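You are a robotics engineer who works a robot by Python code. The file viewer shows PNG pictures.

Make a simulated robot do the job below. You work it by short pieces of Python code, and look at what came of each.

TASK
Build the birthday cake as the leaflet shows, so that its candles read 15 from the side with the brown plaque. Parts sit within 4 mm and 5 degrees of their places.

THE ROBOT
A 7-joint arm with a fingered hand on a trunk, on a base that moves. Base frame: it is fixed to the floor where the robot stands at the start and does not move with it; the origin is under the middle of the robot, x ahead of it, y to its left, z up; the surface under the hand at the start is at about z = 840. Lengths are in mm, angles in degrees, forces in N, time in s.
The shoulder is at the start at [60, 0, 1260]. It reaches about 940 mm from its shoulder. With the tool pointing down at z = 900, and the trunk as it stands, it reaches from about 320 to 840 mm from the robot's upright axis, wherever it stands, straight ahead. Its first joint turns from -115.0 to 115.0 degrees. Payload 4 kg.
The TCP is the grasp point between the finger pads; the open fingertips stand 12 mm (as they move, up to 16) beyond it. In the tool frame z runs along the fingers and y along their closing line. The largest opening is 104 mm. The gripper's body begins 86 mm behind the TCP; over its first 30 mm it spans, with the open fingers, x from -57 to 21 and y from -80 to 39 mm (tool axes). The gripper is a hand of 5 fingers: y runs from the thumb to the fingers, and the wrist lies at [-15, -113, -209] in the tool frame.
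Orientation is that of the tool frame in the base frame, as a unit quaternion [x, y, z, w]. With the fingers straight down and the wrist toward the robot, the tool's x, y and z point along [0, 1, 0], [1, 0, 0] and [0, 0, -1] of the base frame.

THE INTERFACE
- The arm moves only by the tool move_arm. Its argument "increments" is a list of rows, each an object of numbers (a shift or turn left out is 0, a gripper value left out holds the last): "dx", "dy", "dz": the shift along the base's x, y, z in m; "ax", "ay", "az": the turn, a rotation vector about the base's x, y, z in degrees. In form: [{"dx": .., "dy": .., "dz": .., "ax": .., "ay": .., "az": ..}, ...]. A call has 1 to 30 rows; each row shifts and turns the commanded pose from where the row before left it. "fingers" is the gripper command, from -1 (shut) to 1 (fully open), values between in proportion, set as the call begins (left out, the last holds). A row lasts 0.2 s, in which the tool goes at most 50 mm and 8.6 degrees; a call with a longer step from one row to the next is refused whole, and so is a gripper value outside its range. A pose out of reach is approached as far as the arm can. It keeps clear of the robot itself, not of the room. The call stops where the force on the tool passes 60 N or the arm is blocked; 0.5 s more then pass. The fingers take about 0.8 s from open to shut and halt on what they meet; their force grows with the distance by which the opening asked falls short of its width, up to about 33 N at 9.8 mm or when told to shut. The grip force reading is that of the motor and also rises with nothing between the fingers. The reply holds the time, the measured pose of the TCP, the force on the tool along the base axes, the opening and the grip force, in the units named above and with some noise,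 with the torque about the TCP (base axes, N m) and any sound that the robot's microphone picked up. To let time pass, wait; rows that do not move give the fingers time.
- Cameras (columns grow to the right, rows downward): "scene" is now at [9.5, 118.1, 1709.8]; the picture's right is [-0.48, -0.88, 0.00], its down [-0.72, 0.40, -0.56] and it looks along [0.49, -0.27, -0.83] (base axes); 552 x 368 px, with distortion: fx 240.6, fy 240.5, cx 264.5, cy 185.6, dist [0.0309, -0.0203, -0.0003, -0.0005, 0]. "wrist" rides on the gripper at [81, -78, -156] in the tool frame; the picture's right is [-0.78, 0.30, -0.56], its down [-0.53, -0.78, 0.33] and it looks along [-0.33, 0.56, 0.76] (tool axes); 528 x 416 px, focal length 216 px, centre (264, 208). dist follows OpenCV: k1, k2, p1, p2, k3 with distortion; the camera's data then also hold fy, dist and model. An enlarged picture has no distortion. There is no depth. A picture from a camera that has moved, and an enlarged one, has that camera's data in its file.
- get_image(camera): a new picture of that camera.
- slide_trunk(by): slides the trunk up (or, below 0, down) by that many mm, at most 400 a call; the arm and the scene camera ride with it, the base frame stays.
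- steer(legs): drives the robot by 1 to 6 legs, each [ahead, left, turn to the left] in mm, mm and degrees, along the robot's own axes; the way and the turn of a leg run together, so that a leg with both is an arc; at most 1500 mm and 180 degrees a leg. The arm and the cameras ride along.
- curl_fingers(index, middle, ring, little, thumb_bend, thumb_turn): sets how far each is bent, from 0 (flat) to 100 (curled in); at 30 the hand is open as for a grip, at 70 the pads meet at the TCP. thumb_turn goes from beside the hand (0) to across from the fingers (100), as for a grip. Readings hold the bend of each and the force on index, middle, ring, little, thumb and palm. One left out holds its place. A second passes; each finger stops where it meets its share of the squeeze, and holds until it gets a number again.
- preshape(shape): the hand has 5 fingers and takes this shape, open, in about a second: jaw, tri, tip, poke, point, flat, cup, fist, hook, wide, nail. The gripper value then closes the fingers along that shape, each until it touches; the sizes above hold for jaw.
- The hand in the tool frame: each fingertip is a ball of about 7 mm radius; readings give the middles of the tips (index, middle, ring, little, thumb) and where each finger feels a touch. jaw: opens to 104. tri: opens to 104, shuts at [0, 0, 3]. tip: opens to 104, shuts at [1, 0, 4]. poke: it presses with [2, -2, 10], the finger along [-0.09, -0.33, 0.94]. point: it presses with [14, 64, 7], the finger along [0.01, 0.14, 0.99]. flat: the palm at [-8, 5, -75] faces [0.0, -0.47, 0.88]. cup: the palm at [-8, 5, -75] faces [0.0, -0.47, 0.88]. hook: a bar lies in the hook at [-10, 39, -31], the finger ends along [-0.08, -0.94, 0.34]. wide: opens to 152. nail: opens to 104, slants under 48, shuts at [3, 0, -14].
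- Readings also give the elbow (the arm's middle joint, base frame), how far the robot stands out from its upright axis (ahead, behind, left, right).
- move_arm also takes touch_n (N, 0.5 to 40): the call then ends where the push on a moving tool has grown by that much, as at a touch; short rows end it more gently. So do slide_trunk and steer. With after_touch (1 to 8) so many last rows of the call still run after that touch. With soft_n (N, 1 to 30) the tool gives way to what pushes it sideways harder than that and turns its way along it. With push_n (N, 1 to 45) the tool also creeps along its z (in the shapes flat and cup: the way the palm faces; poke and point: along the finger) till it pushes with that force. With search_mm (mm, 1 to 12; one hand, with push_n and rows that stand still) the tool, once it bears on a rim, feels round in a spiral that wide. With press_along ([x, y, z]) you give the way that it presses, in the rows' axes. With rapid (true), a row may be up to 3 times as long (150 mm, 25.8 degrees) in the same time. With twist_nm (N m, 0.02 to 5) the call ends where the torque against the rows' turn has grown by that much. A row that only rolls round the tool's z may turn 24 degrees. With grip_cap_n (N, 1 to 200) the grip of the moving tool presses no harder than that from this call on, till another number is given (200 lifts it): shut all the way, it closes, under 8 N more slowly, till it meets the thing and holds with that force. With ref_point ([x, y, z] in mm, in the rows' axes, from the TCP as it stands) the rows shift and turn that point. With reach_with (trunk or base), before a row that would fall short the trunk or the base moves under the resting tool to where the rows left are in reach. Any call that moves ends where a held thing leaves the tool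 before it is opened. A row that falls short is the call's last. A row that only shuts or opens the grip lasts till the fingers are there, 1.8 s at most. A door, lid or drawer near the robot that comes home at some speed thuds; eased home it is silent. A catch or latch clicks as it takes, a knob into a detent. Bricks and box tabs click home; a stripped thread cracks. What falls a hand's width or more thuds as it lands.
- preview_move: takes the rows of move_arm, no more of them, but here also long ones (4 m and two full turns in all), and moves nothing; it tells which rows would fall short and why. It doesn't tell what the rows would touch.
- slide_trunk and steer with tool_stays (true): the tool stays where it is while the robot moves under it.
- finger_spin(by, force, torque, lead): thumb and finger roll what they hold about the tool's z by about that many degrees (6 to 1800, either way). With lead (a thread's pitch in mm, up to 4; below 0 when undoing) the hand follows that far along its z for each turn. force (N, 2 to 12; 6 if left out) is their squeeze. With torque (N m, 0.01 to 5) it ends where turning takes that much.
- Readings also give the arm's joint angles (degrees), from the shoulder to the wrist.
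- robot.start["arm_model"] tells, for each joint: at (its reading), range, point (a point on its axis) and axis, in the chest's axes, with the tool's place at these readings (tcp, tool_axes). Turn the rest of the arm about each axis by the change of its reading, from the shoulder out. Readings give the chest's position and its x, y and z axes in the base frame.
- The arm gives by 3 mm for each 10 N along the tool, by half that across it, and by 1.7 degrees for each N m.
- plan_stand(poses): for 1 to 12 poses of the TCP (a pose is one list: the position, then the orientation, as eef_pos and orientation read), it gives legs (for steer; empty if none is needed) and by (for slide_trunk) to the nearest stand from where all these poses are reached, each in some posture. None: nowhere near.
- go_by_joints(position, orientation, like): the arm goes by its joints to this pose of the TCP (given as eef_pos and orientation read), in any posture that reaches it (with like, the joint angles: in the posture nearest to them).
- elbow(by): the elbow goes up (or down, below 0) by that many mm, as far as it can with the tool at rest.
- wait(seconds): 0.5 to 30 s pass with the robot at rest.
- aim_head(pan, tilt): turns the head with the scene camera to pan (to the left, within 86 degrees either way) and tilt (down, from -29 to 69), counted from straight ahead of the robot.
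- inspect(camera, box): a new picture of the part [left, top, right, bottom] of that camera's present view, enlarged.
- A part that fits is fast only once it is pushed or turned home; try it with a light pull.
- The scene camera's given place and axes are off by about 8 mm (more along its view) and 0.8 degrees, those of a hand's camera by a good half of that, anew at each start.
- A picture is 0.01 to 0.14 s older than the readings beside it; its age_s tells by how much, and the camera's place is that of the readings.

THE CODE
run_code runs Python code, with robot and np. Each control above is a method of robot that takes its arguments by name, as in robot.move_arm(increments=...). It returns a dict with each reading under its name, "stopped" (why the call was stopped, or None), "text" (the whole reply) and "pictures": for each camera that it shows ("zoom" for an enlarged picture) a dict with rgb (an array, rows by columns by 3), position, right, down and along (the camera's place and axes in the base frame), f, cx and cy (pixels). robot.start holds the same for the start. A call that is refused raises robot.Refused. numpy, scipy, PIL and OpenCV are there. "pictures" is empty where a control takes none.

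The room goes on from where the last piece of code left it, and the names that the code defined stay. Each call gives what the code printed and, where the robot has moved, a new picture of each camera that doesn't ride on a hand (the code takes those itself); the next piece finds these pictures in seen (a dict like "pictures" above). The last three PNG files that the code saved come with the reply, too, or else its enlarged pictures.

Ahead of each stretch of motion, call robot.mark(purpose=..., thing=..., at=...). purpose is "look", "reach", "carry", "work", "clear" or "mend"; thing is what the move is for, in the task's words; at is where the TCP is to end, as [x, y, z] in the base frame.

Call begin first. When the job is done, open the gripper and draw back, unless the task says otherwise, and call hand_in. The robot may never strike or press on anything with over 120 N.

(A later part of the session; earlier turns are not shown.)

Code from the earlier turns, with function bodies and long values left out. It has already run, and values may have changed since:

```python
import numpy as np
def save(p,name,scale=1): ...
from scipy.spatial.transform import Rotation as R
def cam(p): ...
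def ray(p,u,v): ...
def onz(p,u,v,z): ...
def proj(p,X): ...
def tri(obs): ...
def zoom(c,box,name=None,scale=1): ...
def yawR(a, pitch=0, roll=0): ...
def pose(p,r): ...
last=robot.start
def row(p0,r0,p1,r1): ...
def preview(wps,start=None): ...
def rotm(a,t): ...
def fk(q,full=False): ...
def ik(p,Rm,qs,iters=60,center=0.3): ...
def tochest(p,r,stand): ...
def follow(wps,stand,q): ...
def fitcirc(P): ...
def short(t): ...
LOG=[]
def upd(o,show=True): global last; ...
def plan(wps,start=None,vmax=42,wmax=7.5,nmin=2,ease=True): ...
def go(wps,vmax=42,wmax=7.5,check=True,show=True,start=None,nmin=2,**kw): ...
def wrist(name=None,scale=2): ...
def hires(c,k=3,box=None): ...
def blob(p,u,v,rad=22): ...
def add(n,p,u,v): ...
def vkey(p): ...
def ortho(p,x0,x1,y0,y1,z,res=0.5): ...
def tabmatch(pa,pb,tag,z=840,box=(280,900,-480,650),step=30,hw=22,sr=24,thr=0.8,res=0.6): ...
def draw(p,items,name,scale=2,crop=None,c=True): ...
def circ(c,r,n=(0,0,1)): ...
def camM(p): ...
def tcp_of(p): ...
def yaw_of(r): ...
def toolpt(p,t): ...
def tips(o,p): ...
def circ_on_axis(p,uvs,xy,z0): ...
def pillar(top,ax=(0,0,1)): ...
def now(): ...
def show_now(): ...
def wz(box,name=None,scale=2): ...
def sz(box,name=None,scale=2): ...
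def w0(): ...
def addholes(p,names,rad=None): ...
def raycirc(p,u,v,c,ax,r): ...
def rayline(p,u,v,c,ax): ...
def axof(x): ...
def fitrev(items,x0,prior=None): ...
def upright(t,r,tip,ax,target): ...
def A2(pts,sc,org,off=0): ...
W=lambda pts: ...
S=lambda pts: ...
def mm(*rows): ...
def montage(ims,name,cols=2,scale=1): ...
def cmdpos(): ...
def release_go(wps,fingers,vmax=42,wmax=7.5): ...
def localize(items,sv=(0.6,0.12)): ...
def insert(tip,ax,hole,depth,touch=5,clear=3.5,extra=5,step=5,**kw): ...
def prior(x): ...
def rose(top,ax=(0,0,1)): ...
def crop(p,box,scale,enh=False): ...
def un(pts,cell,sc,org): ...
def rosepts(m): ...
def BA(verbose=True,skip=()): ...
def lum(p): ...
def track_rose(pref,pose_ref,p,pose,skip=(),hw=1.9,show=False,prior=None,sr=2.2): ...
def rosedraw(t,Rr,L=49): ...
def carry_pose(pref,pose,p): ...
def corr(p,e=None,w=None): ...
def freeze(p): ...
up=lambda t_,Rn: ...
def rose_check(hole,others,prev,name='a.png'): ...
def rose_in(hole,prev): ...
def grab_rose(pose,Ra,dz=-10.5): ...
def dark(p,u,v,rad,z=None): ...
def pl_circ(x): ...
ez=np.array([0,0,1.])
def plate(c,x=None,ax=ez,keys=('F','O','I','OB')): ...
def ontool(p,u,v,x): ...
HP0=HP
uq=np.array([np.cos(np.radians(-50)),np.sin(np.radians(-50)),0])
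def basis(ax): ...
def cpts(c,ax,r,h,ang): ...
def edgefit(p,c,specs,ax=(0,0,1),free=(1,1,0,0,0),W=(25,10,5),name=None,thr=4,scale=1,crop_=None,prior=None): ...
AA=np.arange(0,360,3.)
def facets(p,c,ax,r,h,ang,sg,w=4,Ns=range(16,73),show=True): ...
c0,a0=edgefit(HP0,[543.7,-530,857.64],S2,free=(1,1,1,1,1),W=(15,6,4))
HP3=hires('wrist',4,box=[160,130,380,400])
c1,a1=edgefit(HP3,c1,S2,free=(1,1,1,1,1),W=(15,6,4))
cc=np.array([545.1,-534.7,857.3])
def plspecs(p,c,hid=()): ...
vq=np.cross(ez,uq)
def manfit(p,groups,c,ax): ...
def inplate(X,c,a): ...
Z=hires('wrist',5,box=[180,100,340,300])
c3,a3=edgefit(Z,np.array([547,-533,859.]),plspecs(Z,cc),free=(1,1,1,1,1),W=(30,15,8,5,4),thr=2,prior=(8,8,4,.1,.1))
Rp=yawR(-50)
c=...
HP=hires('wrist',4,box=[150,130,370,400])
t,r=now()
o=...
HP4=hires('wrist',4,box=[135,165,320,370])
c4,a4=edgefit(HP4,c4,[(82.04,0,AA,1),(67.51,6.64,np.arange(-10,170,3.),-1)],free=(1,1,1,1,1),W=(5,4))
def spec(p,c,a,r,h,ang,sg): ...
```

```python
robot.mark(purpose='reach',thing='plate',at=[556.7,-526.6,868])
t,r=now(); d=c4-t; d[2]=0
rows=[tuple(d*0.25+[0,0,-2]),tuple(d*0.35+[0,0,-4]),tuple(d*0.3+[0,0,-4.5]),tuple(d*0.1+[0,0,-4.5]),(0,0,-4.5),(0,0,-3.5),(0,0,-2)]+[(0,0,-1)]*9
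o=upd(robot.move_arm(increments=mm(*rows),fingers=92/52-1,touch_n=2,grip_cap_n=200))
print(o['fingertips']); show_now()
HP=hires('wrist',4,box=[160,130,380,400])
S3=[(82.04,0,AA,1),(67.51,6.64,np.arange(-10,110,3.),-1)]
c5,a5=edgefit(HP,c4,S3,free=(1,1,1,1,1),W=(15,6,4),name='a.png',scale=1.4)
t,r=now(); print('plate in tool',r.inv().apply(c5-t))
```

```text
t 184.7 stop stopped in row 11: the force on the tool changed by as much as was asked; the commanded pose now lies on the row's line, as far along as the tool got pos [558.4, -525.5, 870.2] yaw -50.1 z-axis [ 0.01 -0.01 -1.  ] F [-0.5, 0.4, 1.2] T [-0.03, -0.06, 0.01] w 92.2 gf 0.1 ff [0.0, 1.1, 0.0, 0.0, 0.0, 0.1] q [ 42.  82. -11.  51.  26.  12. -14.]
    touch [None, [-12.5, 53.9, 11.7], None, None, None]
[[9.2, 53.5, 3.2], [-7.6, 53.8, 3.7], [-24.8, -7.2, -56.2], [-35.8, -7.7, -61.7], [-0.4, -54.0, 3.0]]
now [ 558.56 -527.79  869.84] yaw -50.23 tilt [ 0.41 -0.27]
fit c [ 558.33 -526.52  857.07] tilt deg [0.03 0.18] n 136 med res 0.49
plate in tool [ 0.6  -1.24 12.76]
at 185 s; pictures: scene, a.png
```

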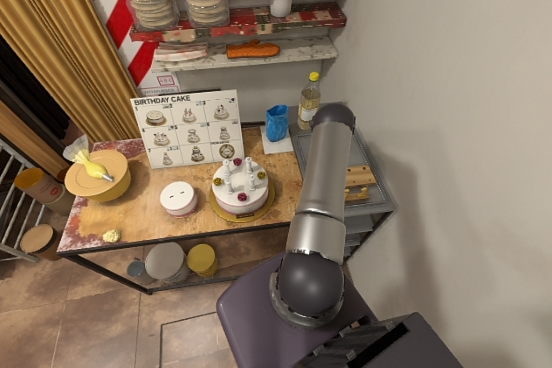

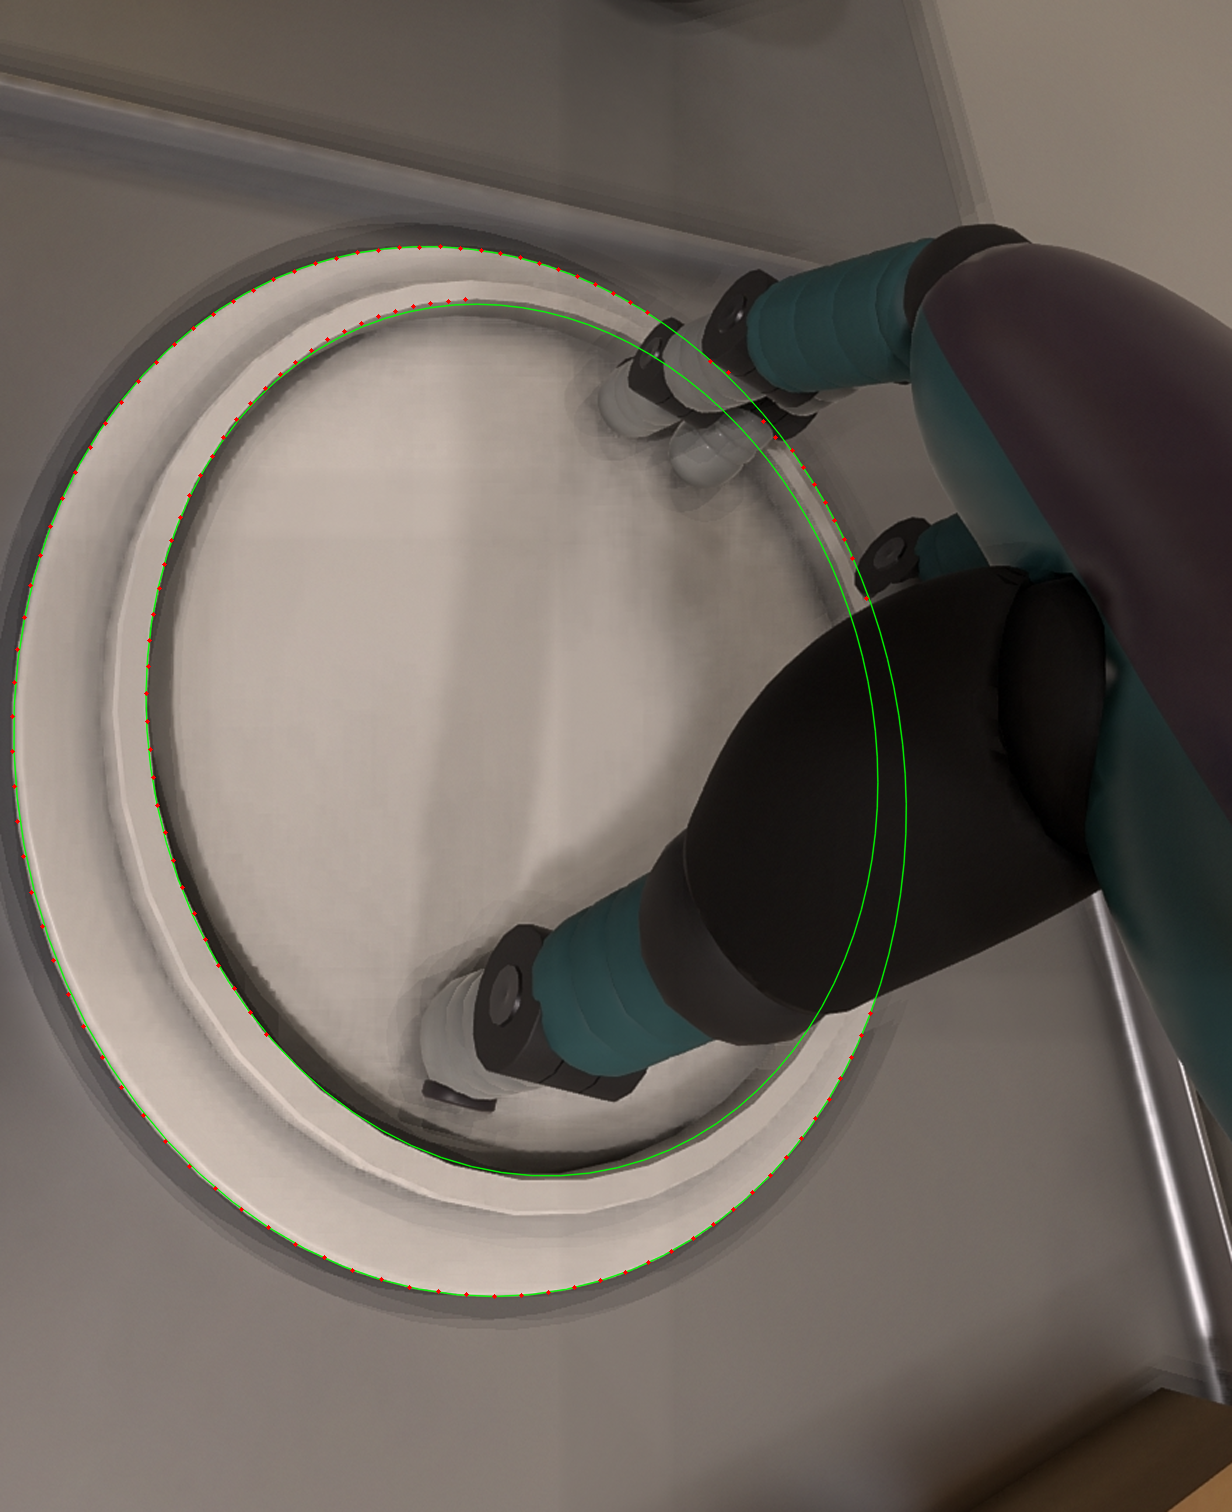

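```python
o=upd(robot.move_arm(increments=mm((0,0,-0.7),(0,0,-0.7),(0,0,-0.4),(0,0,0)),fingers=1))
print(o['fingertips'],o['bend']); show_now()
HP=hires('wrist',4,box=[160,130,380,400])
c5,a5=edgefit(HP,c5,S3,free=(1,1,1,1,1),W=(15,6,4),name='a.png',scale=1.4)
t,r=now(); print('plate in tool',r.inv().apply(c5-t))
```

```text
t 186.6 stop None pos [559.0, -526.2, 869.2] yaw -50.1 z-axis [ 0.01 -0.   -1.  ] F [0.3, -0.6, 2.5] T [-0.11, -0.09, 0.02] w 101.9 gf 0.0 ff [0.0, 1.9, 0.0, 0.1, 0.5, 0.0] q [ 43.  82. -11.  51.  26.  12. -14.]
    touch [None, [-10.4, 63.1, 10.4], None, None, [2.9, -67.1, 6.8]]
[[9.4, 58.0, 3.3], [-8.8, 60.2, 4.8], [-24.8, -7.2, -56.2], [-35.8, -7.7, -61.7], [-0.5, -59.3, 2.5]] [30.0, 30.0, 95.0, 96.0, 32.0, 97.0]
now [ 557.92 -527.06  868.46] yaw -49.98 tilt [ 0.37 -0.27]
fit c [ 558.95 -527.72  856.33] tilt deg [0.12 0.19] n 131 med res 0.47
plate in tool [ 0.34  1.07 12.14]
at 187 s; pictures: scene, a.png
```

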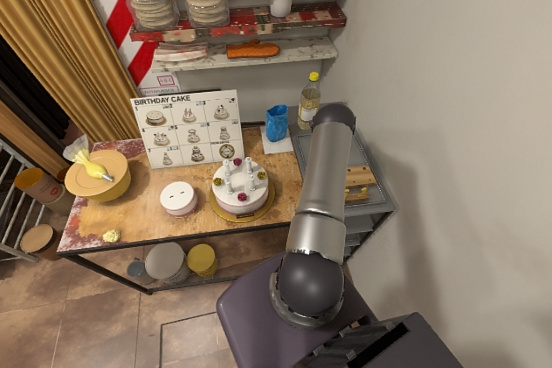

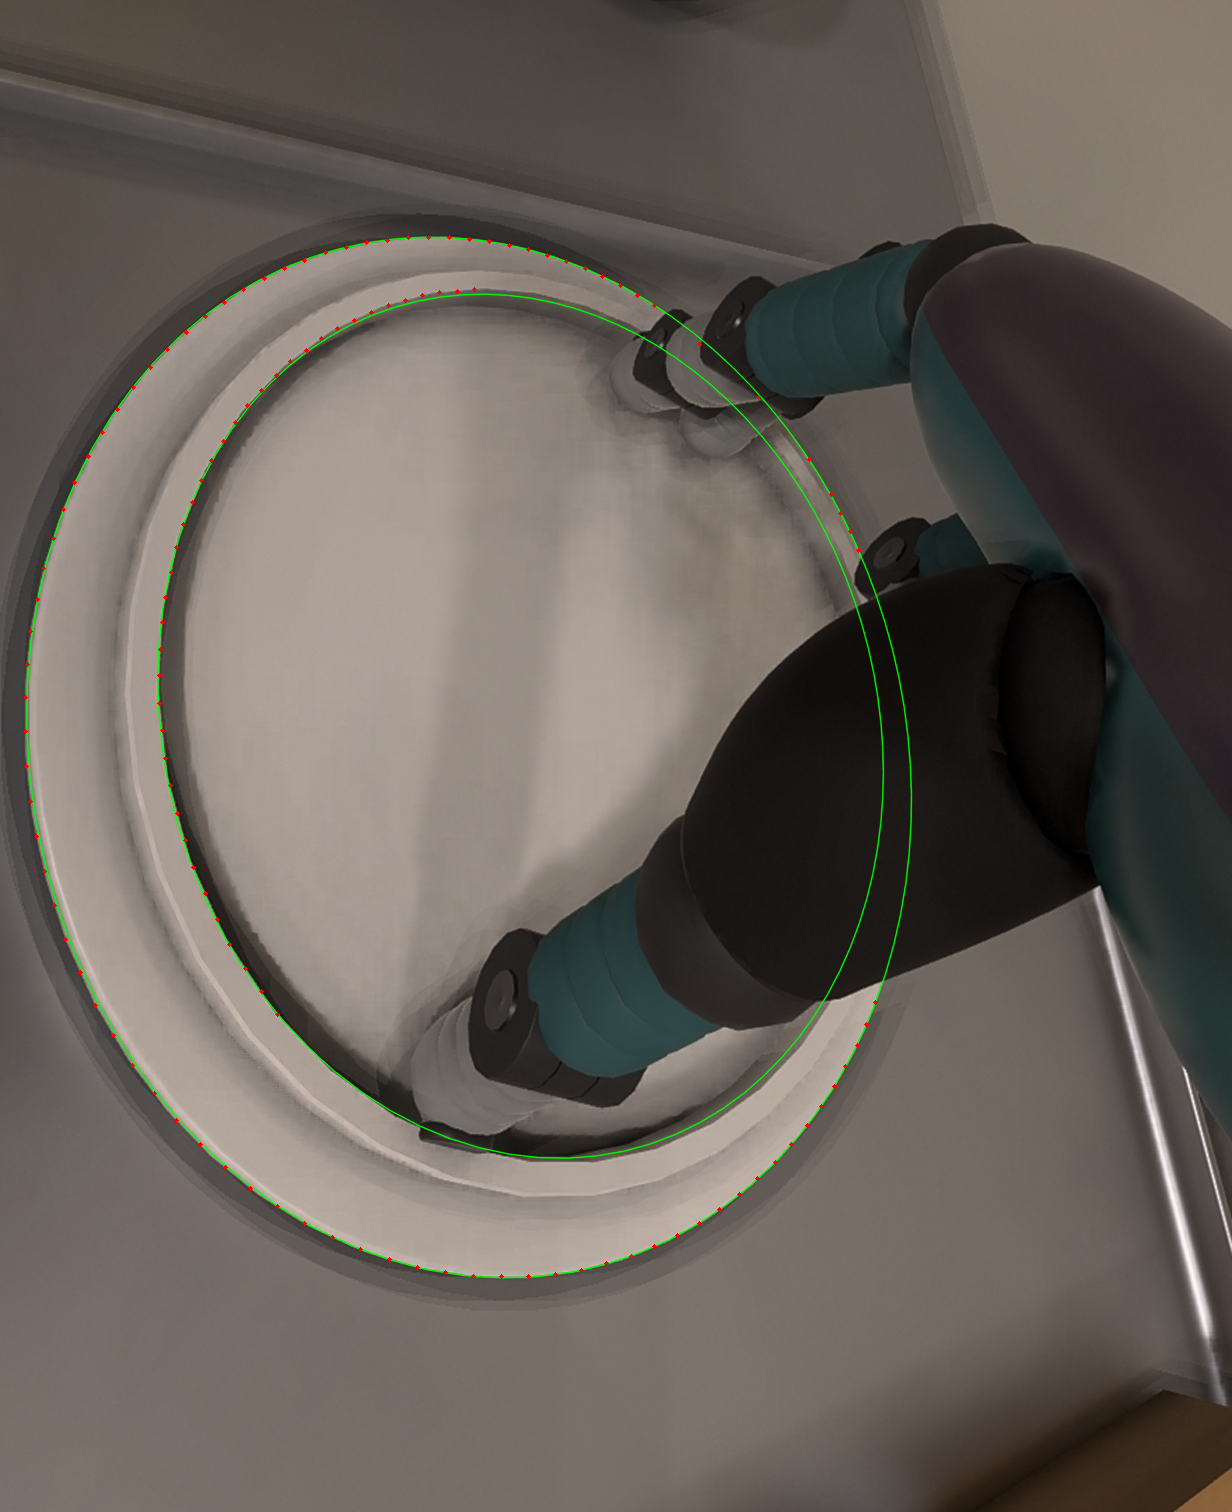

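```python
o=upd(robot.curl_fingers(index=25,middle=25))
print(o['fingertips'],o['bend'],o['mean force']); show_now()
HP=hires('wrist',4,box=[160,130,380,400])
c5,a5=edgefit(HP,c5,S3,free=(1,1,1,1,1),W=(15,6,4),name='a.png',scale=1.4)
t,r=now(); print('plate in tool',r.inv().apply(c5-t),r.inv().apply(a5))
```

```text
t 187.5 stop None pos [557.1, -525.8, 869.6] yaw -50.1 z-axis [ 0.01 -0.   -1.  ] F [-0.1, 1.5, 2.4] T [0.02, 0.04, 0.01] w 101.9 gf 5.2 ff [0.0, 5.5, 0.0, 0.0, 5.5, 0.0] q [ 43.  82. -11.  50.  26.  12. -14.]
    touch [None, [-11.1, 77.7, 4.3], None, None, [0.2, -58.1, 4.5]]
[[7.4, 65.8, -0.1], [-8.0, 71.8, 1.1], [-24.8, -7.2, -56.2], [-35.8, -7.7, -61.7], [-1.4, -52.3, 2.9]] [25.0, 23.0, 95.0, 96.0, 35.0, 98.0] [-0.28, 0.51, 2.11]
now [ 555.9  -527.83  868.76] yaw -50.10 tilt [ 0.3  -0.01]
fit c [ 560.67 -538.31  856.7 ] tilt deg [ 1.23 -3.36] n 49 med res 0.60
plate in tool [-3.1  11.06 12.09] [-0.02  0.06 -1.  ]
at 188 s; pictures: scene, a.png
```

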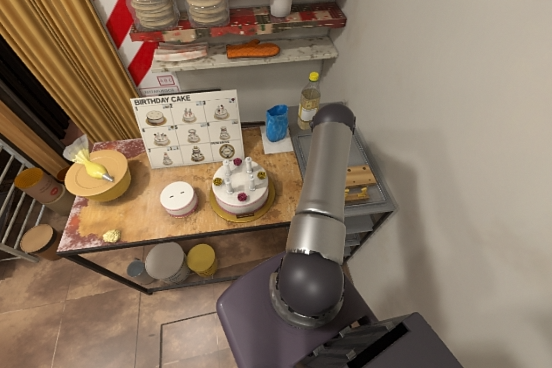

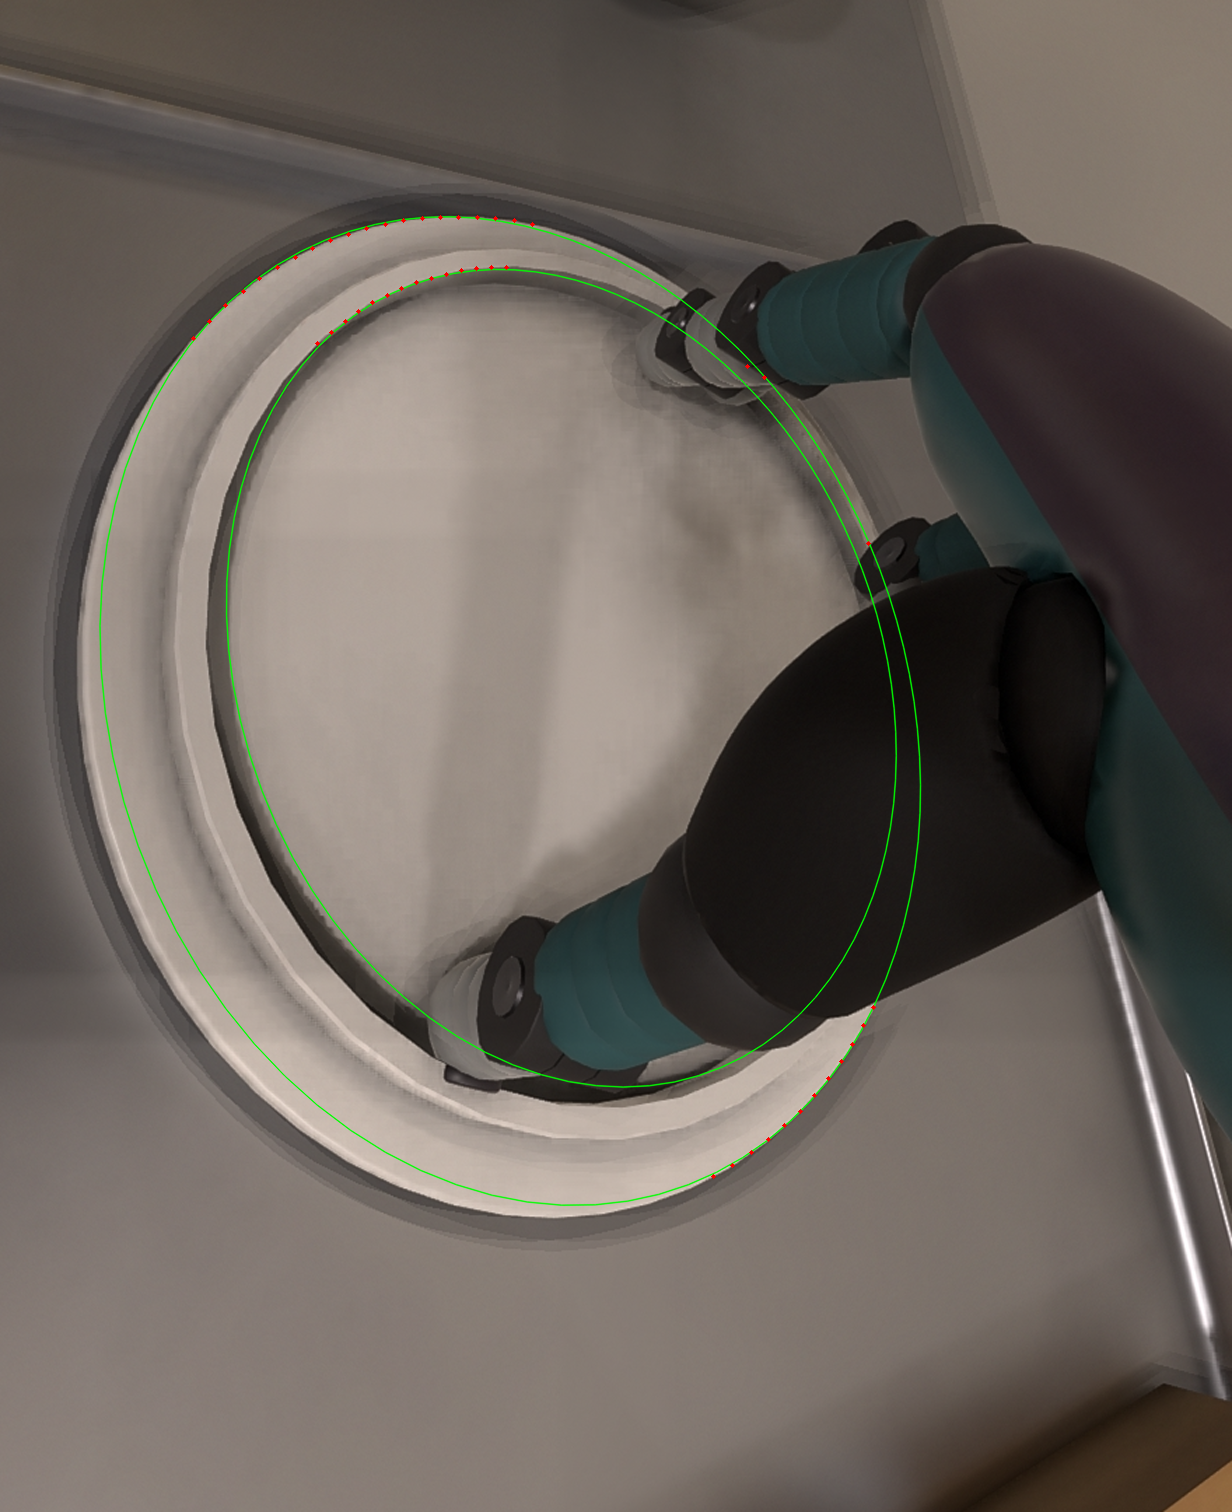

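```python
rv=-vq*0  # placeholder
axv=np.cross(uq,-ez)  # turning about this lowers the finger side
rows=[]
for i in range(4):
    a=axv*0.4; rows.append(dict(dz=-0.00065,ax=float(a[0]),ay=float(a[1]),az=0.0))
print((R.from_rotvec(np.radians(axv*1.6)).apply(uq*70)))
o=upd(robot.move_arm(increments=rows,touch_n=9))
print(o['fingertips'],o['bend']); show_now()
HP=hires('wrist',4,box=[160,130,380,400])
t,r=now()
c5,a5=edgefit(HP,t+r.apply([-5,9.6,11]),S3,free=(1,1,1,0,0),W=(20,10,5))
c5,a5=edgefit(HP,c5,S3,free=(1,1,1,1,1),W=(5,4),name='a.png',scale=1.4)
print('plate in tool',r.inv().apply(c5-t),r.inv().apply(a5))
```

```text
[ 44.98 -53.6   -1.95]
t 189.0 stop None pos [559.3, -528.5, 870.2] yaw -50.0 z-axis [-0.01 -0.   -1.  ] F [1.7, -1.7, 7.7] T [-0.43, -0.25, 0.02] w 106.9 gf 3.6 ff [0.2, 6.8, 0.0, 0.0, 0.3, 0.0] q [ 42.  82. -12.  49.  26.  14. -13.]
    touch [None, [-9.1, 65.0, 12.6], None, None, [2.9, -64.9, 5.5]]
[[7.7, 63.9, -0.6], [-8.6, 61.1, 3.7], [-24.8, -7.2, -56.2], [-35.8, -7.7, -61.7], [-0.2, -56.9, 2.2]] [26.0, 28.0, 95.0, 96.0, 35.0, 97.0]
now [ 558.26 -530.04  869.47] yaw -50.02 tilt [-0.37 -0.05]
fit c [ 558.16 -534.94  856.57] tilt deg [0. 0.] n 137 med res 0.62
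fit c [ 558.19 -534.98  856.56] tilt deg [0.13 0.12] n 132 med res 0.49
plate in tool [-3.15  3.78 12.92] [-0. -0. -1.]
at 189 s; pictures: scene, a.png
```

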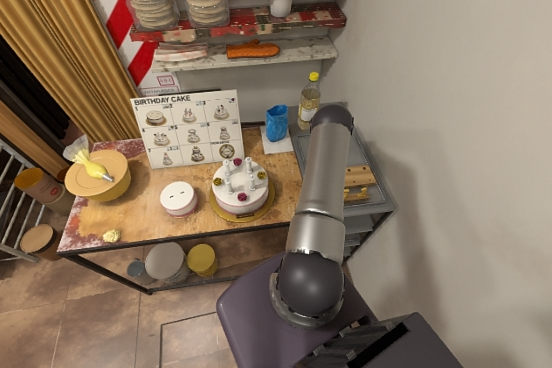

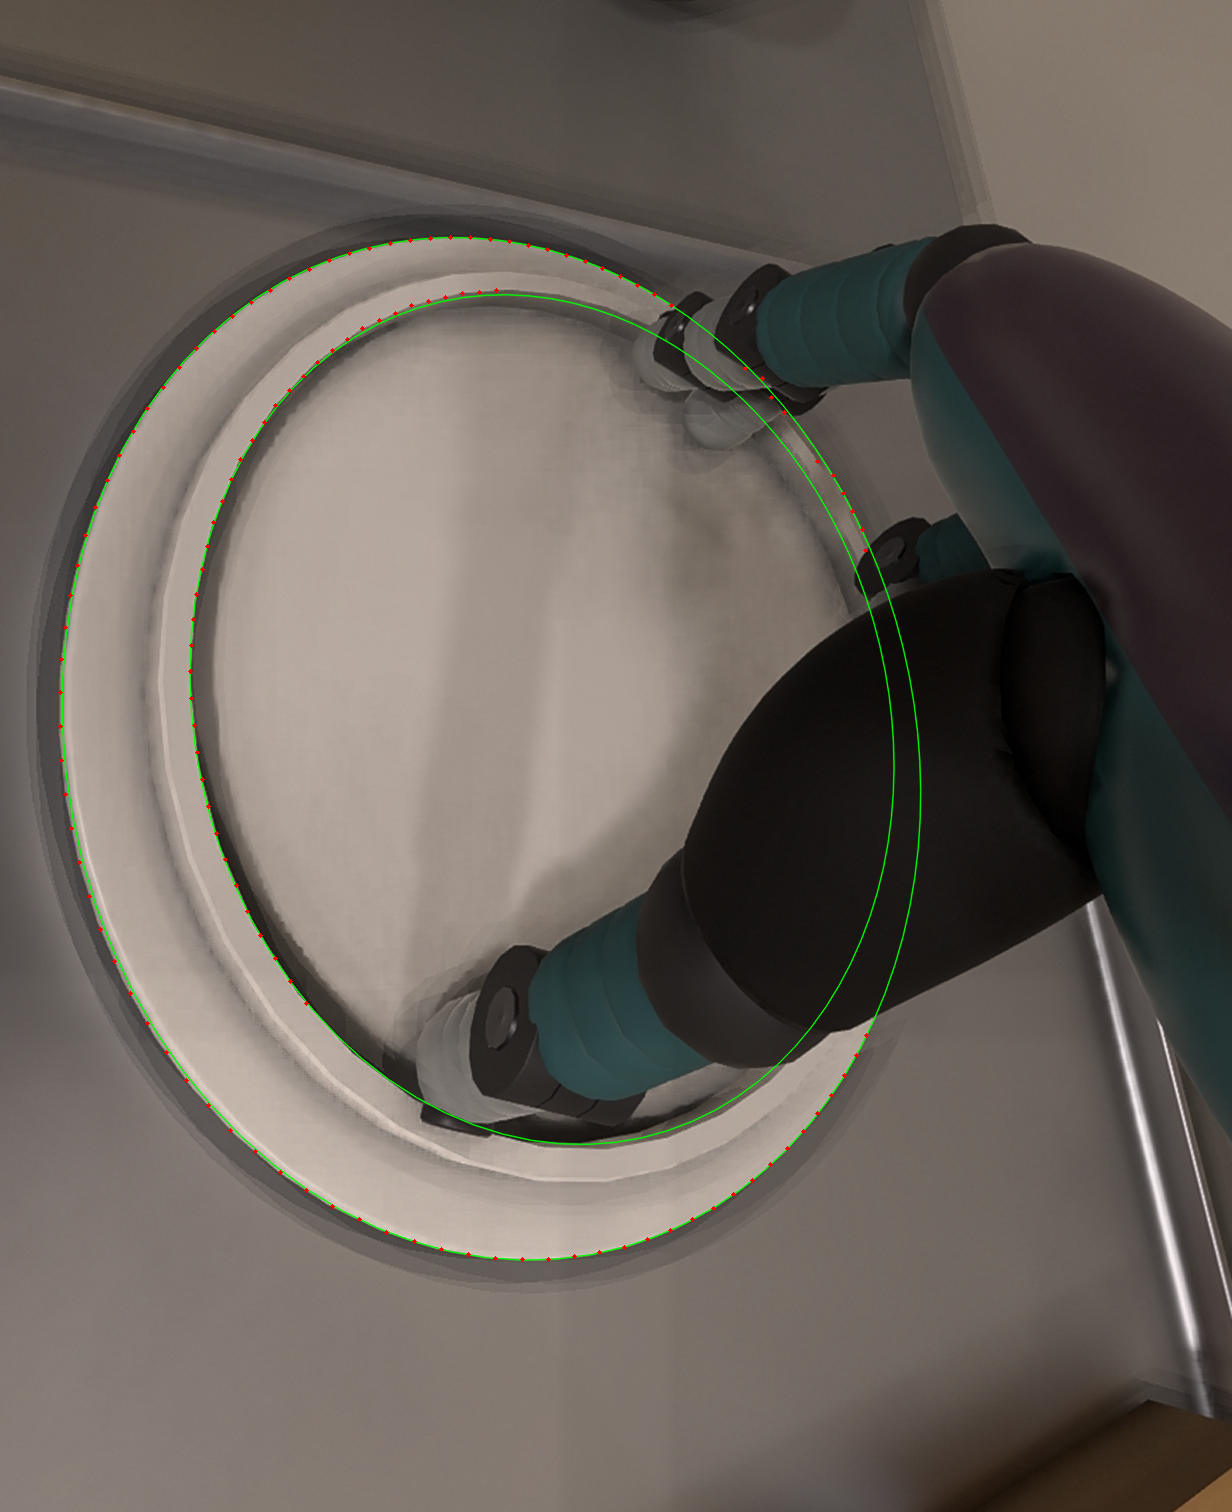

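```python
print(last['shape'],last['gripper_width'])
rows=[]
for i in range(4):
    a=-axv*0.45; rows.append(dict(dz=0.00028,ax=float(a[0]),ay=float(a[1]),az=0.0))
o=upd(robot.move_arm(increments=rows+[dict(),dict()]))
print(o['fingertips'],o['bend'],o['mean force'],o['shape']); show_now()
def plfit(name='a.png',init=None,W=(25,12,6)):
    global HP,c5,a5,t,r
    HP=hires('wrist',4,box=[160,130,380,400]); t,r=now()
    c5,a5=edgefit(HP,t+r.apply(init if init is not None else [-4,6,11.5]),S3,ax=r.apply([0,0,-1]),free=(1,1,1,0,0),W=W)
    c5,a5=edgefit(HP,c5,S3,ax=a5,free=(1,1,1,1,1),W=(8,5,4),name=name,scale=1.4)
    print('plate in tool',r.inv().apply(c5-t),np.degrees(r.inv().apply(a5)[:2]))
plfit()
```

```text
fingers 106.9
t 190.8 stop None pos [557.2, -527.8, 868.8] yaw -50.2 z-axis [ 0.   -0.01 -1.  ] F [0.0, -0.7, 4.9] T [-0.19, -0.08, -0.01] w 106.1 gf 3.6 ff [0.8, 3.7, 0.1, 0.0, 2.5, 0.0] q [ 42.  82. -12.  51.  26.  11. -14.]
    touch [[11.0, 72.5, 4.0], [-10.0, 64.4, 11.5], None, None, [-0.5, -61.3, 4.8]]
[[6.8, 65.5, 0.5], [-8.2, 60.6, 2.9], [-24.8, -7.2, -56.2], [-35.8, -7.7, -61.7], [-0.2, -56.2, 2.2]] [26.0, 29.0, 95.0, 96.0, 35.0, 97.0] [0.52, -0.76, 3.98] fingers
now [ 555.72 -530.12  868.54] yaw -50.14 tilt [ 0.08 -0.79]
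fit c [ 555.63 -535.9   857.32] tilt deg [-0.08  0.79] n 137 med res 0.59
fit c [ 555.76 -536.02  857.5 ] tilt deg [0.1  0.27] n 136 med res 0.56
plate in tool [-3.67  4.43 11.11] [-0.19  0.52]
at 191 s; pictures: scene, a.png
```

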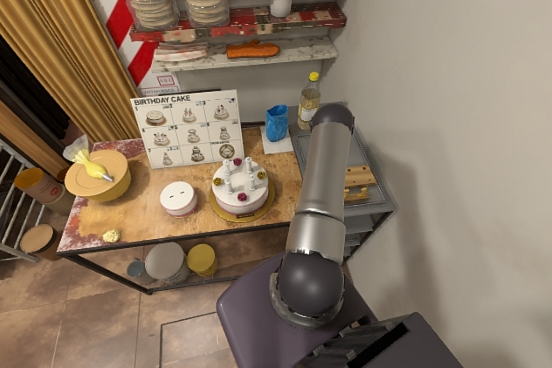

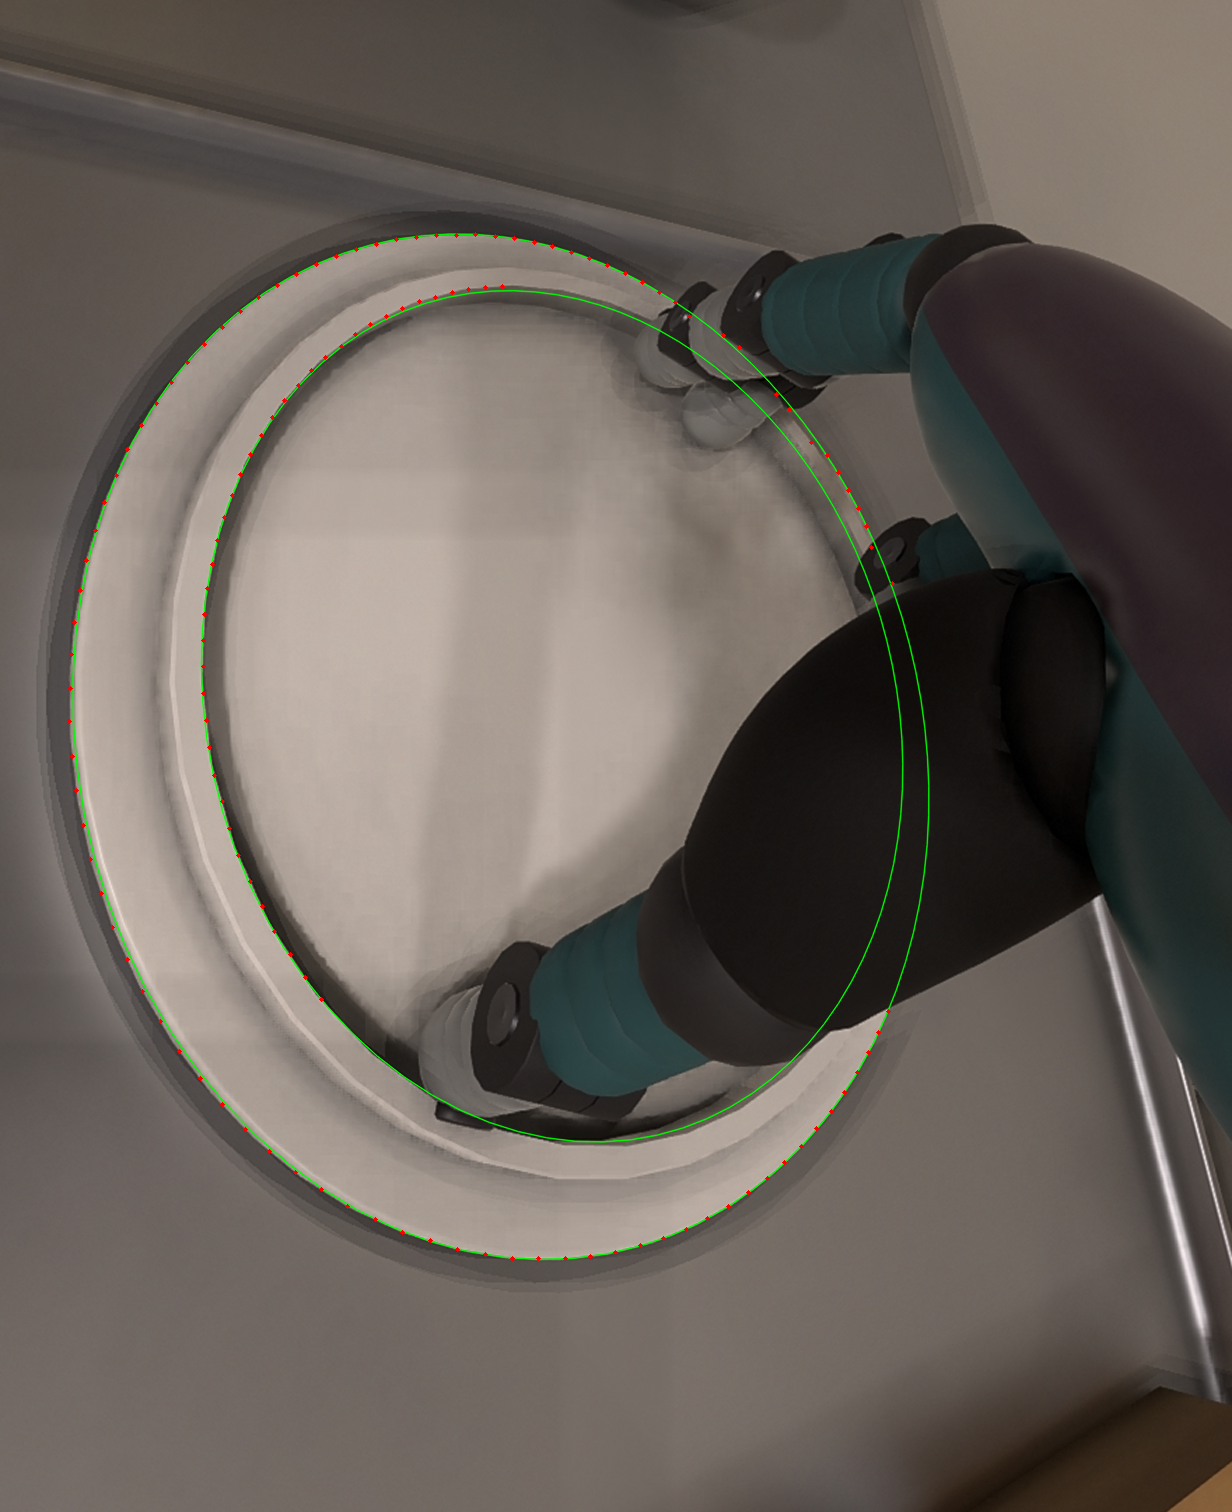

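```python
robot.mark(purpose='carry',thing='plate',at=[557,-528,879])
o=upd(robot.move_arm(increments=mm((0,0,0.7),(0,0,0.8),(0,0,1),(0,0,1.5),(0,0,2),(0,0,2),(0,0,2),(0,0,1),(0,0,0),(0,0,0),(0,0,0))))
print(o['fingertips'],o['bend'],o.get('mean force'),o['shape']); show_now()
plfit(init=[-4,7,14],W=(40,20,10,6))
```

```text
t 192.7 stop stopped in row 8: the held thing left the tool; the commanded pose is now the measured one pos [557.9, -526.8, 874.7] yaw -50.1 z-axis [ 0.   -0.01 -1.  ] F [0.0, 1.1, 0.9] T [0.01, 0.01, -0.02] w 107.3 gf 0.5 ff [0.0, 0.5, 0.0, 0.1, 0.5, 0.1] q [ 42.  81. -12.  51.  26.  12. -14.]
    touch [None, [-12.2, 71.1, 9.1], None, None, [3.2, -66.0, 7.6]]
[[7.5, 64.5, 1.2], [-9.6, 67.3, 2.3], [-24.8, -7.2, -56.2], [-35.8, -7.7, -61.7], [0.7, -58.3, 2.7]] [26.0, 26.0, 95.0, 96.0, 35.0, 97.0] None fingers
now [ 556.91 -527.92  873.04] yaw -50.11 tilt [-0.06 -0.52]
fit c [ 555.47 -532.84  856.52] tilt deg [0.06 0.52] n 133 med res 0.54
fit c [ 555.56 -532.93  856.65] tilt deg [0.17 0.18] n 131 med res 0.49
plate in tool [-4.14  2.88 16.44] [-0.14  0.34]
at 193 s; pictures: scene, a.png
```

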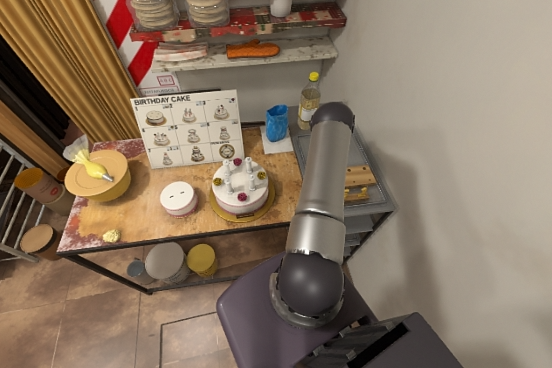

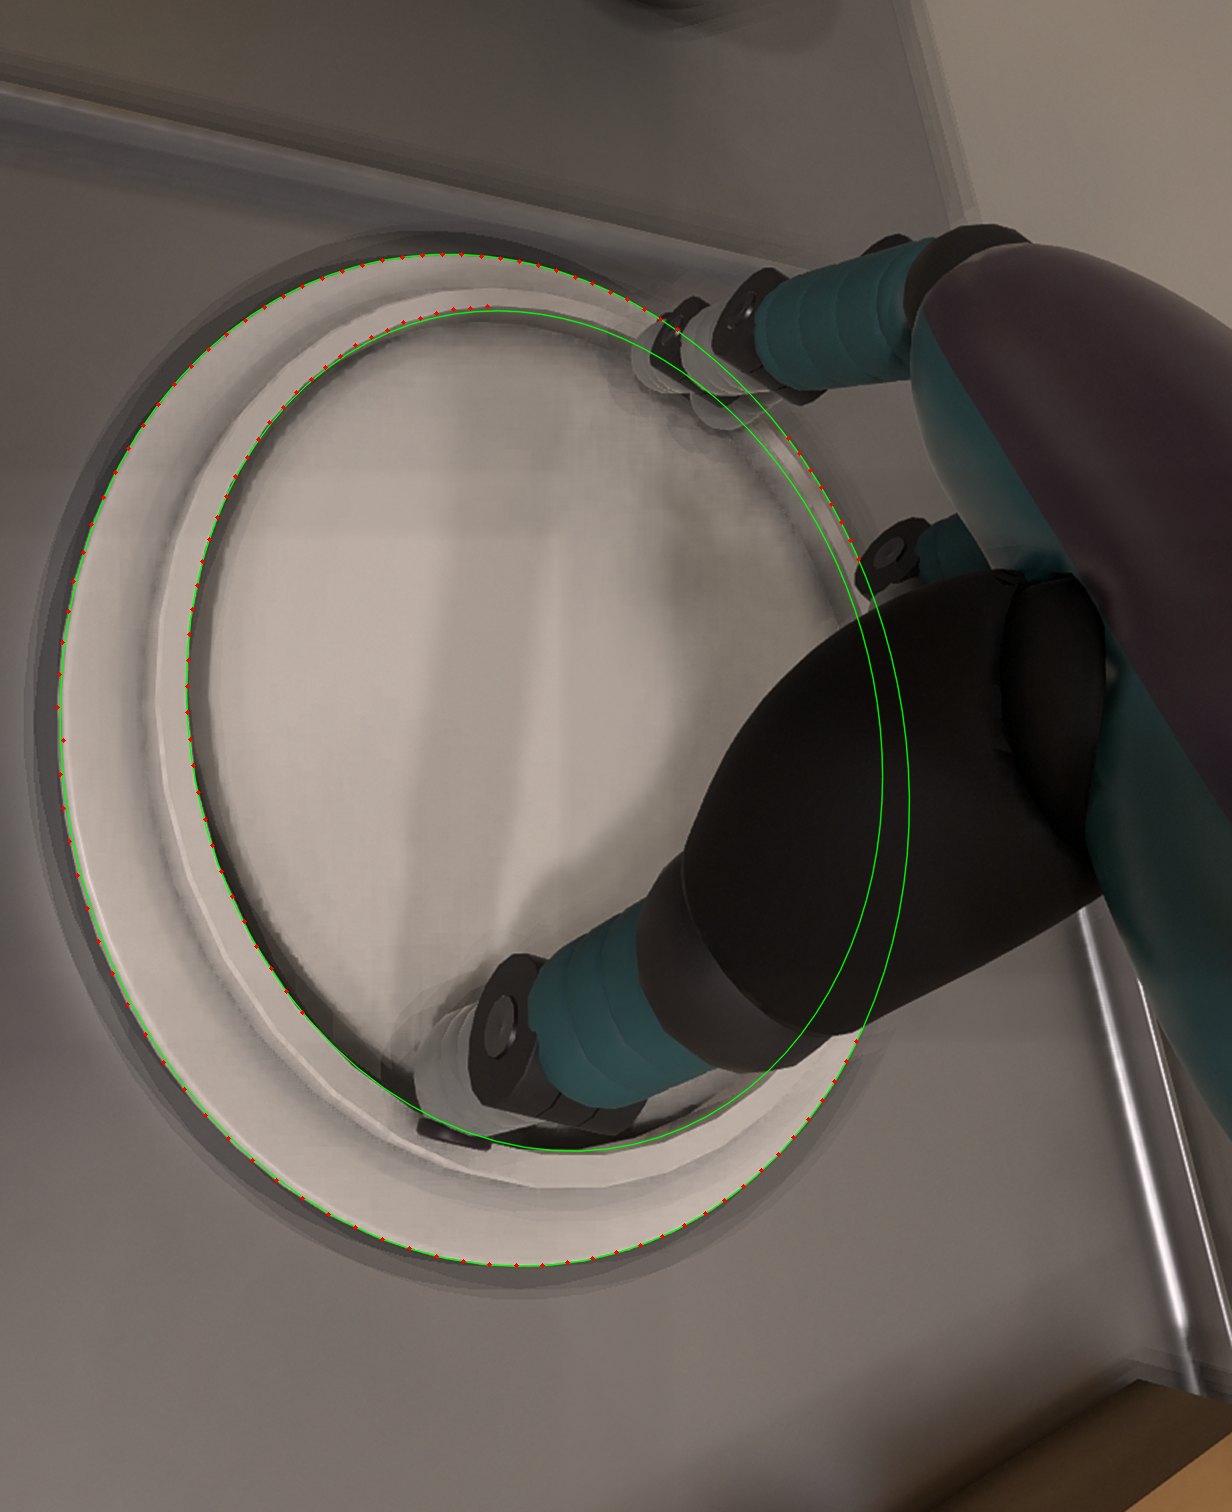

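```python
for o in LOG:
    if 'finger forces' in o and max(o['finger forces'])>0.8 and o['time']<157:
        T=o.get('touch')
        print(o['time'],'z',o['eef_pos'][2],'F',o['ft_force'],'w',o['gripper_width'],'gf',o['gripper_force'],'ff',[o['finger forces'][i] for i in (0,1,4)],'| tips',[o['fingertips'][i][1:] for i in (0,1,4)],'| touch',[T[i][1:] if T and T[i] else None for i in (0,1,4)] if T else None,(o['stopped'] or '')[:18])
```

```text
11.6 z 945.7 F [0.8, 0.2, -0.5] w 8.7 gf 15.7 ff [12.2, 8.7, 18.1] | tips [[12.5, 3.9], [8.2, 2.0], [-13.5, 2.9]] | touch [[9.0, 4.3], [4.9, 6.9], [-8.8, 3.7]] 
15.8 z 1052.6 F [0.3, -0.6, -0.5] w 4.1 gf 16.4 ff [12.7, 0.0, 13.6] | tips [[13.5, 5.9], [-2.5, -1.0], [-12.1, 3.2]] | touch [[10.3, 4.7], None, [-7.2, 2.5]] 
17.1 z 1038.6 F [-0.3, -0.2, 0.5] w 3.7 gf 12.9 ff [13.4, 0.1, 14.0] | tips [[12.6, 4.9], [-2.6, -1.4], [-11.7, 3.0]] | touch [[8.8, 5.1], None, [-6.9, 3.2]] 
20.9 z 982.0 F [1.0, 0.4, 1.7] w 2.7 gf 21.1 ff [18.1, 2.8, 18.3] | tips [[13.8, 4.5], [-4.9, -1.8], [-11.9, 3.5]] | touch [[11.1, 5.5], [0.5, -3.6], [-7.6, 3.0]] stopped in row 16:
22.7 z 982.1 F [-1.7, 1.9, 3.3] w 0.2 gf 22.8 ff [16.6, 0.4, 25.8] | tips [[13.5, 5.4], [-5.9, -2.6], [-9.8, 1.9]] | touch [[11.1, 4.9], [8.1, -10.9], [-7.1, 1.7]] stopped in row 6: 
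32.1 z 945.9 F [-0.4, -0.2, -0.4] w 11.4 gf 10.2 ff [6.0, 5.7, 10.9] | tips [[12.6, 3.6], [10.6, 3.8], [-14.3, 3.1]] | touch [[8.3, 3.7], [6.9, 3.9], [-9.4, 3.6]] 
36.4 z 1046.1 F [0.6, -0.1, 0.2] w 10.2 gf 3.6 ff [2.5, 2.3, 3.0] | tips [[12.6, 3.6], [10.8, 3.4], [-15.8, 2.8]] | touch [[8.5, 4.2], [6.6, 3.7], [-8.2, 2.5]] 
40.6 z 982.8 F [0.3, 0.8, 0.5] w 10.9 gf 6.8 ff [3.7, 3.0, 5.7] | tips [[12.6, 3.6], [11.4, 4.4], [-15.8, 2.8]] | touch [[8.4, 4.8], [6.7, 4.9], [-9.6, 3.4]] stopped in row 17:
49.7 z 946.5 F [-0.6, -0.2, -0.7] w 11.5 gf 14.6 ff [8.9, 9.2, 13.8] | tips [[10.6, 4.3], [10.9, 4.2], [-14.5, 1.6]] | touch [[7.2, 3.8], [7.7, 3.1], [-8.7, 3.6]] 
54.5 z 1047.4 F [-0.4, -0.8, -0.8] w 11.5 gf 11.6 ff [6.9, 6.4, 10.3] | tips [[10.6, 4.3], [11.5, 2.6], [-13.2, 2.3]] | touch [[7.0, 3.9], [7.8, 3.8], [-9.7, 2.7]] 
58.9 z 980.7 F [-0.8, 0.4, 0.7] w 12.0 gf 12.1 ff [7.7, 6.5, 10.8] | tips [[10.1, 2.8], [11.5, 2.6], [-13.2, 2.3]] | touch [[6.6, 2.4], [8.1, 3.9], [-9.2, 3.4]] stopped in row 19:
68.7 z 947.4 F [0.4, -0.6, 0.3] w 10.2 gf 9.1 ff [6.9, 4.5, 10.7] | tips [[11.0, 3.7], [10.2, 3.1], [-14.0, 2.9]] | touch [[7.6, 4.4], [7.1, 3.3], [-9.2, 2.9]] 
72.7 z 1047.0 F [0.3, -1.1, -0.8] w 8.9 gf 1.7 ff [3.6, 1.5, 3.8] | tips [[10.5, 3.9], [9.8, 3.7], [-16.1, 3.3]] | touch [[6.7, 4.6], [6.8, 4.4], [-9.8, 3.1]] 
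77.2 z 982.5 F [0.3, -0.8, -0.4] w 9.9 gf 3.8 ff [3.8, 1.3, 4.2] | tips [[10.5, 3.9], [11.5, 2.7], [-16.2, 3.1]] | touch [[6.3, 4.4], [6.3, 4.5], [-9.9, 3.5]] stopped in row 19:
86.5 z 884.8 F [-0.8, 0.4, -0.1] w 28.6 gf 9.1 ff [3.3, 4.5, 7.4] | tips [[19.5, 4.0], [20.3, 2.6], [-21.5, 2.1]] | touch [[14.8, 3.3], [14.5, 2.9], [-16.8, 2.1]] 
90.7 z 985.1 F [0.2, 0.1, 0.9] w 28.6 gf 9.1 ff [3.2, 4.1, 7.1] | tips [[19.5, 4.0], [20.3, 2.6], [-21.5, 2.1]] | touch [[14.8, 3.4], [15.6, 3.4], [-16.2, 2.0]] 
91.9 z 977.6 F [0.0, 0.4, -0.7] w 28.6 gf 8.6 ff [3.2, 4.2, 7.1] | tips [[19.5, 4.0], [20.3, 2.6], [-21.5, 2.1]] | touch [[14.9, 3.0], [15.4, 3.1], [-16.0, 2.0]] 
94.1 z 948.3 F [0.6, 0.0, 2.2] w 27.4 gf 9.2 ff [3.1, 4.2, 7.4] | tips [[19.5, 4.0], [20.2, 4.4], [-21.6, 3.1]] | touch [[14.5, 3.0], [15.2, 3.0], [-15.7, 2.0]] 
103.8 z 882.9 F [0.8, -0.2, 0.2] w 28.4 gf 8.3 ff [3.0, 2.7, 6.3] | tips [[19.6, 4.1], [19.5, 2.7], [-22.0, 1.4]] | touch [[14.9, 2.3], [14.0, 2.4], [-16.5, 1.7]] 
108.6 z 981.7 F [0.6, -0.6, -1.0] w 25.8 gf 9.2 ff [5.2, 3.5, 7.6] | tips [[18.4, 4.3], [19.0, 3.7], [-22.4, 3.4]] | touch [[15.7, 4.3], [14.1, 2.8], [-16.4, 2.3]] 
109.9 z 977.1 F [0.1, 0.7, -0.1] w 25.8 gf 8.8 ff [5.3, 3.5, 7.7] | tips [[18.4, 4.3], [19.0, 3.7], [-22.4, 3.4]] | touch [[16.7, 4.3], [14.7, 2.8], [-15.7, 2.0]] 
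112.9 z 948.3 F [-0.3, -0.3, 0.6] w 25.9 gf 9.5 ff [5.4, 4.1, 7.9] | tips [[18.4, 4.3], [19.0, 3.7], [-21.1, 3.0]] | touch [[16.4, 3.8], [14.4, 2.4], [-16.1, 2.3]] stopped in row 11:
122.0 z 882.1 F [0.3, -0.4, 0.2] w 26.5 gf 9.1 ff [5.0, 3.7, 8.7] | tips [[18.7, 4.3], [18.5, 4.5], [-21.3, 3.5]] | touch [[14.6, 3.1], [14.3, 2.6], [-15.6, 1.5]] 
127.0 z 983.7 F [-0.6, 0.0, -0.9] w 26.5 gf 9.0 ff [4.9, 3.9, 8.4] | tips [[18.7, 4.3], [18.5, 4.5], [-21.3, 3.5]] | touch [[15.1, 3.1], [13.9, 3.2], [-16.5, 2.2]] 
128.1 z 975.8 F [-0.5, -0.5, -0.8] w 26.5 gf 9.0 ff [4.9, 3.9, 8.5] | tips [[18.7, 4.3], [18.5, 4.5], [-21.3, 3.5]] | touch [[14.9, 3.6], [14.0, 2.8], [-16.6, 2.2]] 
141.0 z 885.0 F [0.6, 0.5, -0.4] w 27.3 gf 9.5 ff [4.9, 3.7, 8.4] | tips [[20.3, 4.1], [18.9, 3.9], [-22.6, 2.7]] | touch [[15.2, 2.7], [14.4, 2.1], [-16.5, 2.1]] 
145.6 z 987.6 F [-0.2, 0.0, 0.0] w 27.6 gf 9.2 ff [4.8, 3.5, 8.2] | tips [[20.3, 4.1], [18.9, 3.9], [-22.6, 2.7]] | touch [[14.8, 3.6], [14.1, 2.8], [-16.9, 2.5]] 
147.1 z 976.2 F [-0.7, -0.2, -0.6] w 27.5 gf 9.0 ff [5.0, 3.3, 8.1] | tips [[20.3, 4.1], [18.9, 3.9], [-22.6, 2.7]] | touch [[14.9, 2.6], [13.5, 2.9], [-15.8, 2.1]] 
149.9 z 950.3 F [-2.1, -0.5, 1.6] w 26.8 gf 9.1 ff [5.1, 4.0, 8.2] | tips [[20.3, 4.1], [18.9, 3.9], [-22.6, 2.7]] | touch [[14.5, 3.5], [14.4, 2.5], [-17.4, 1.8]] stopped in row 11:
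at 193 s; pictures: none, as the robot has not moved
```

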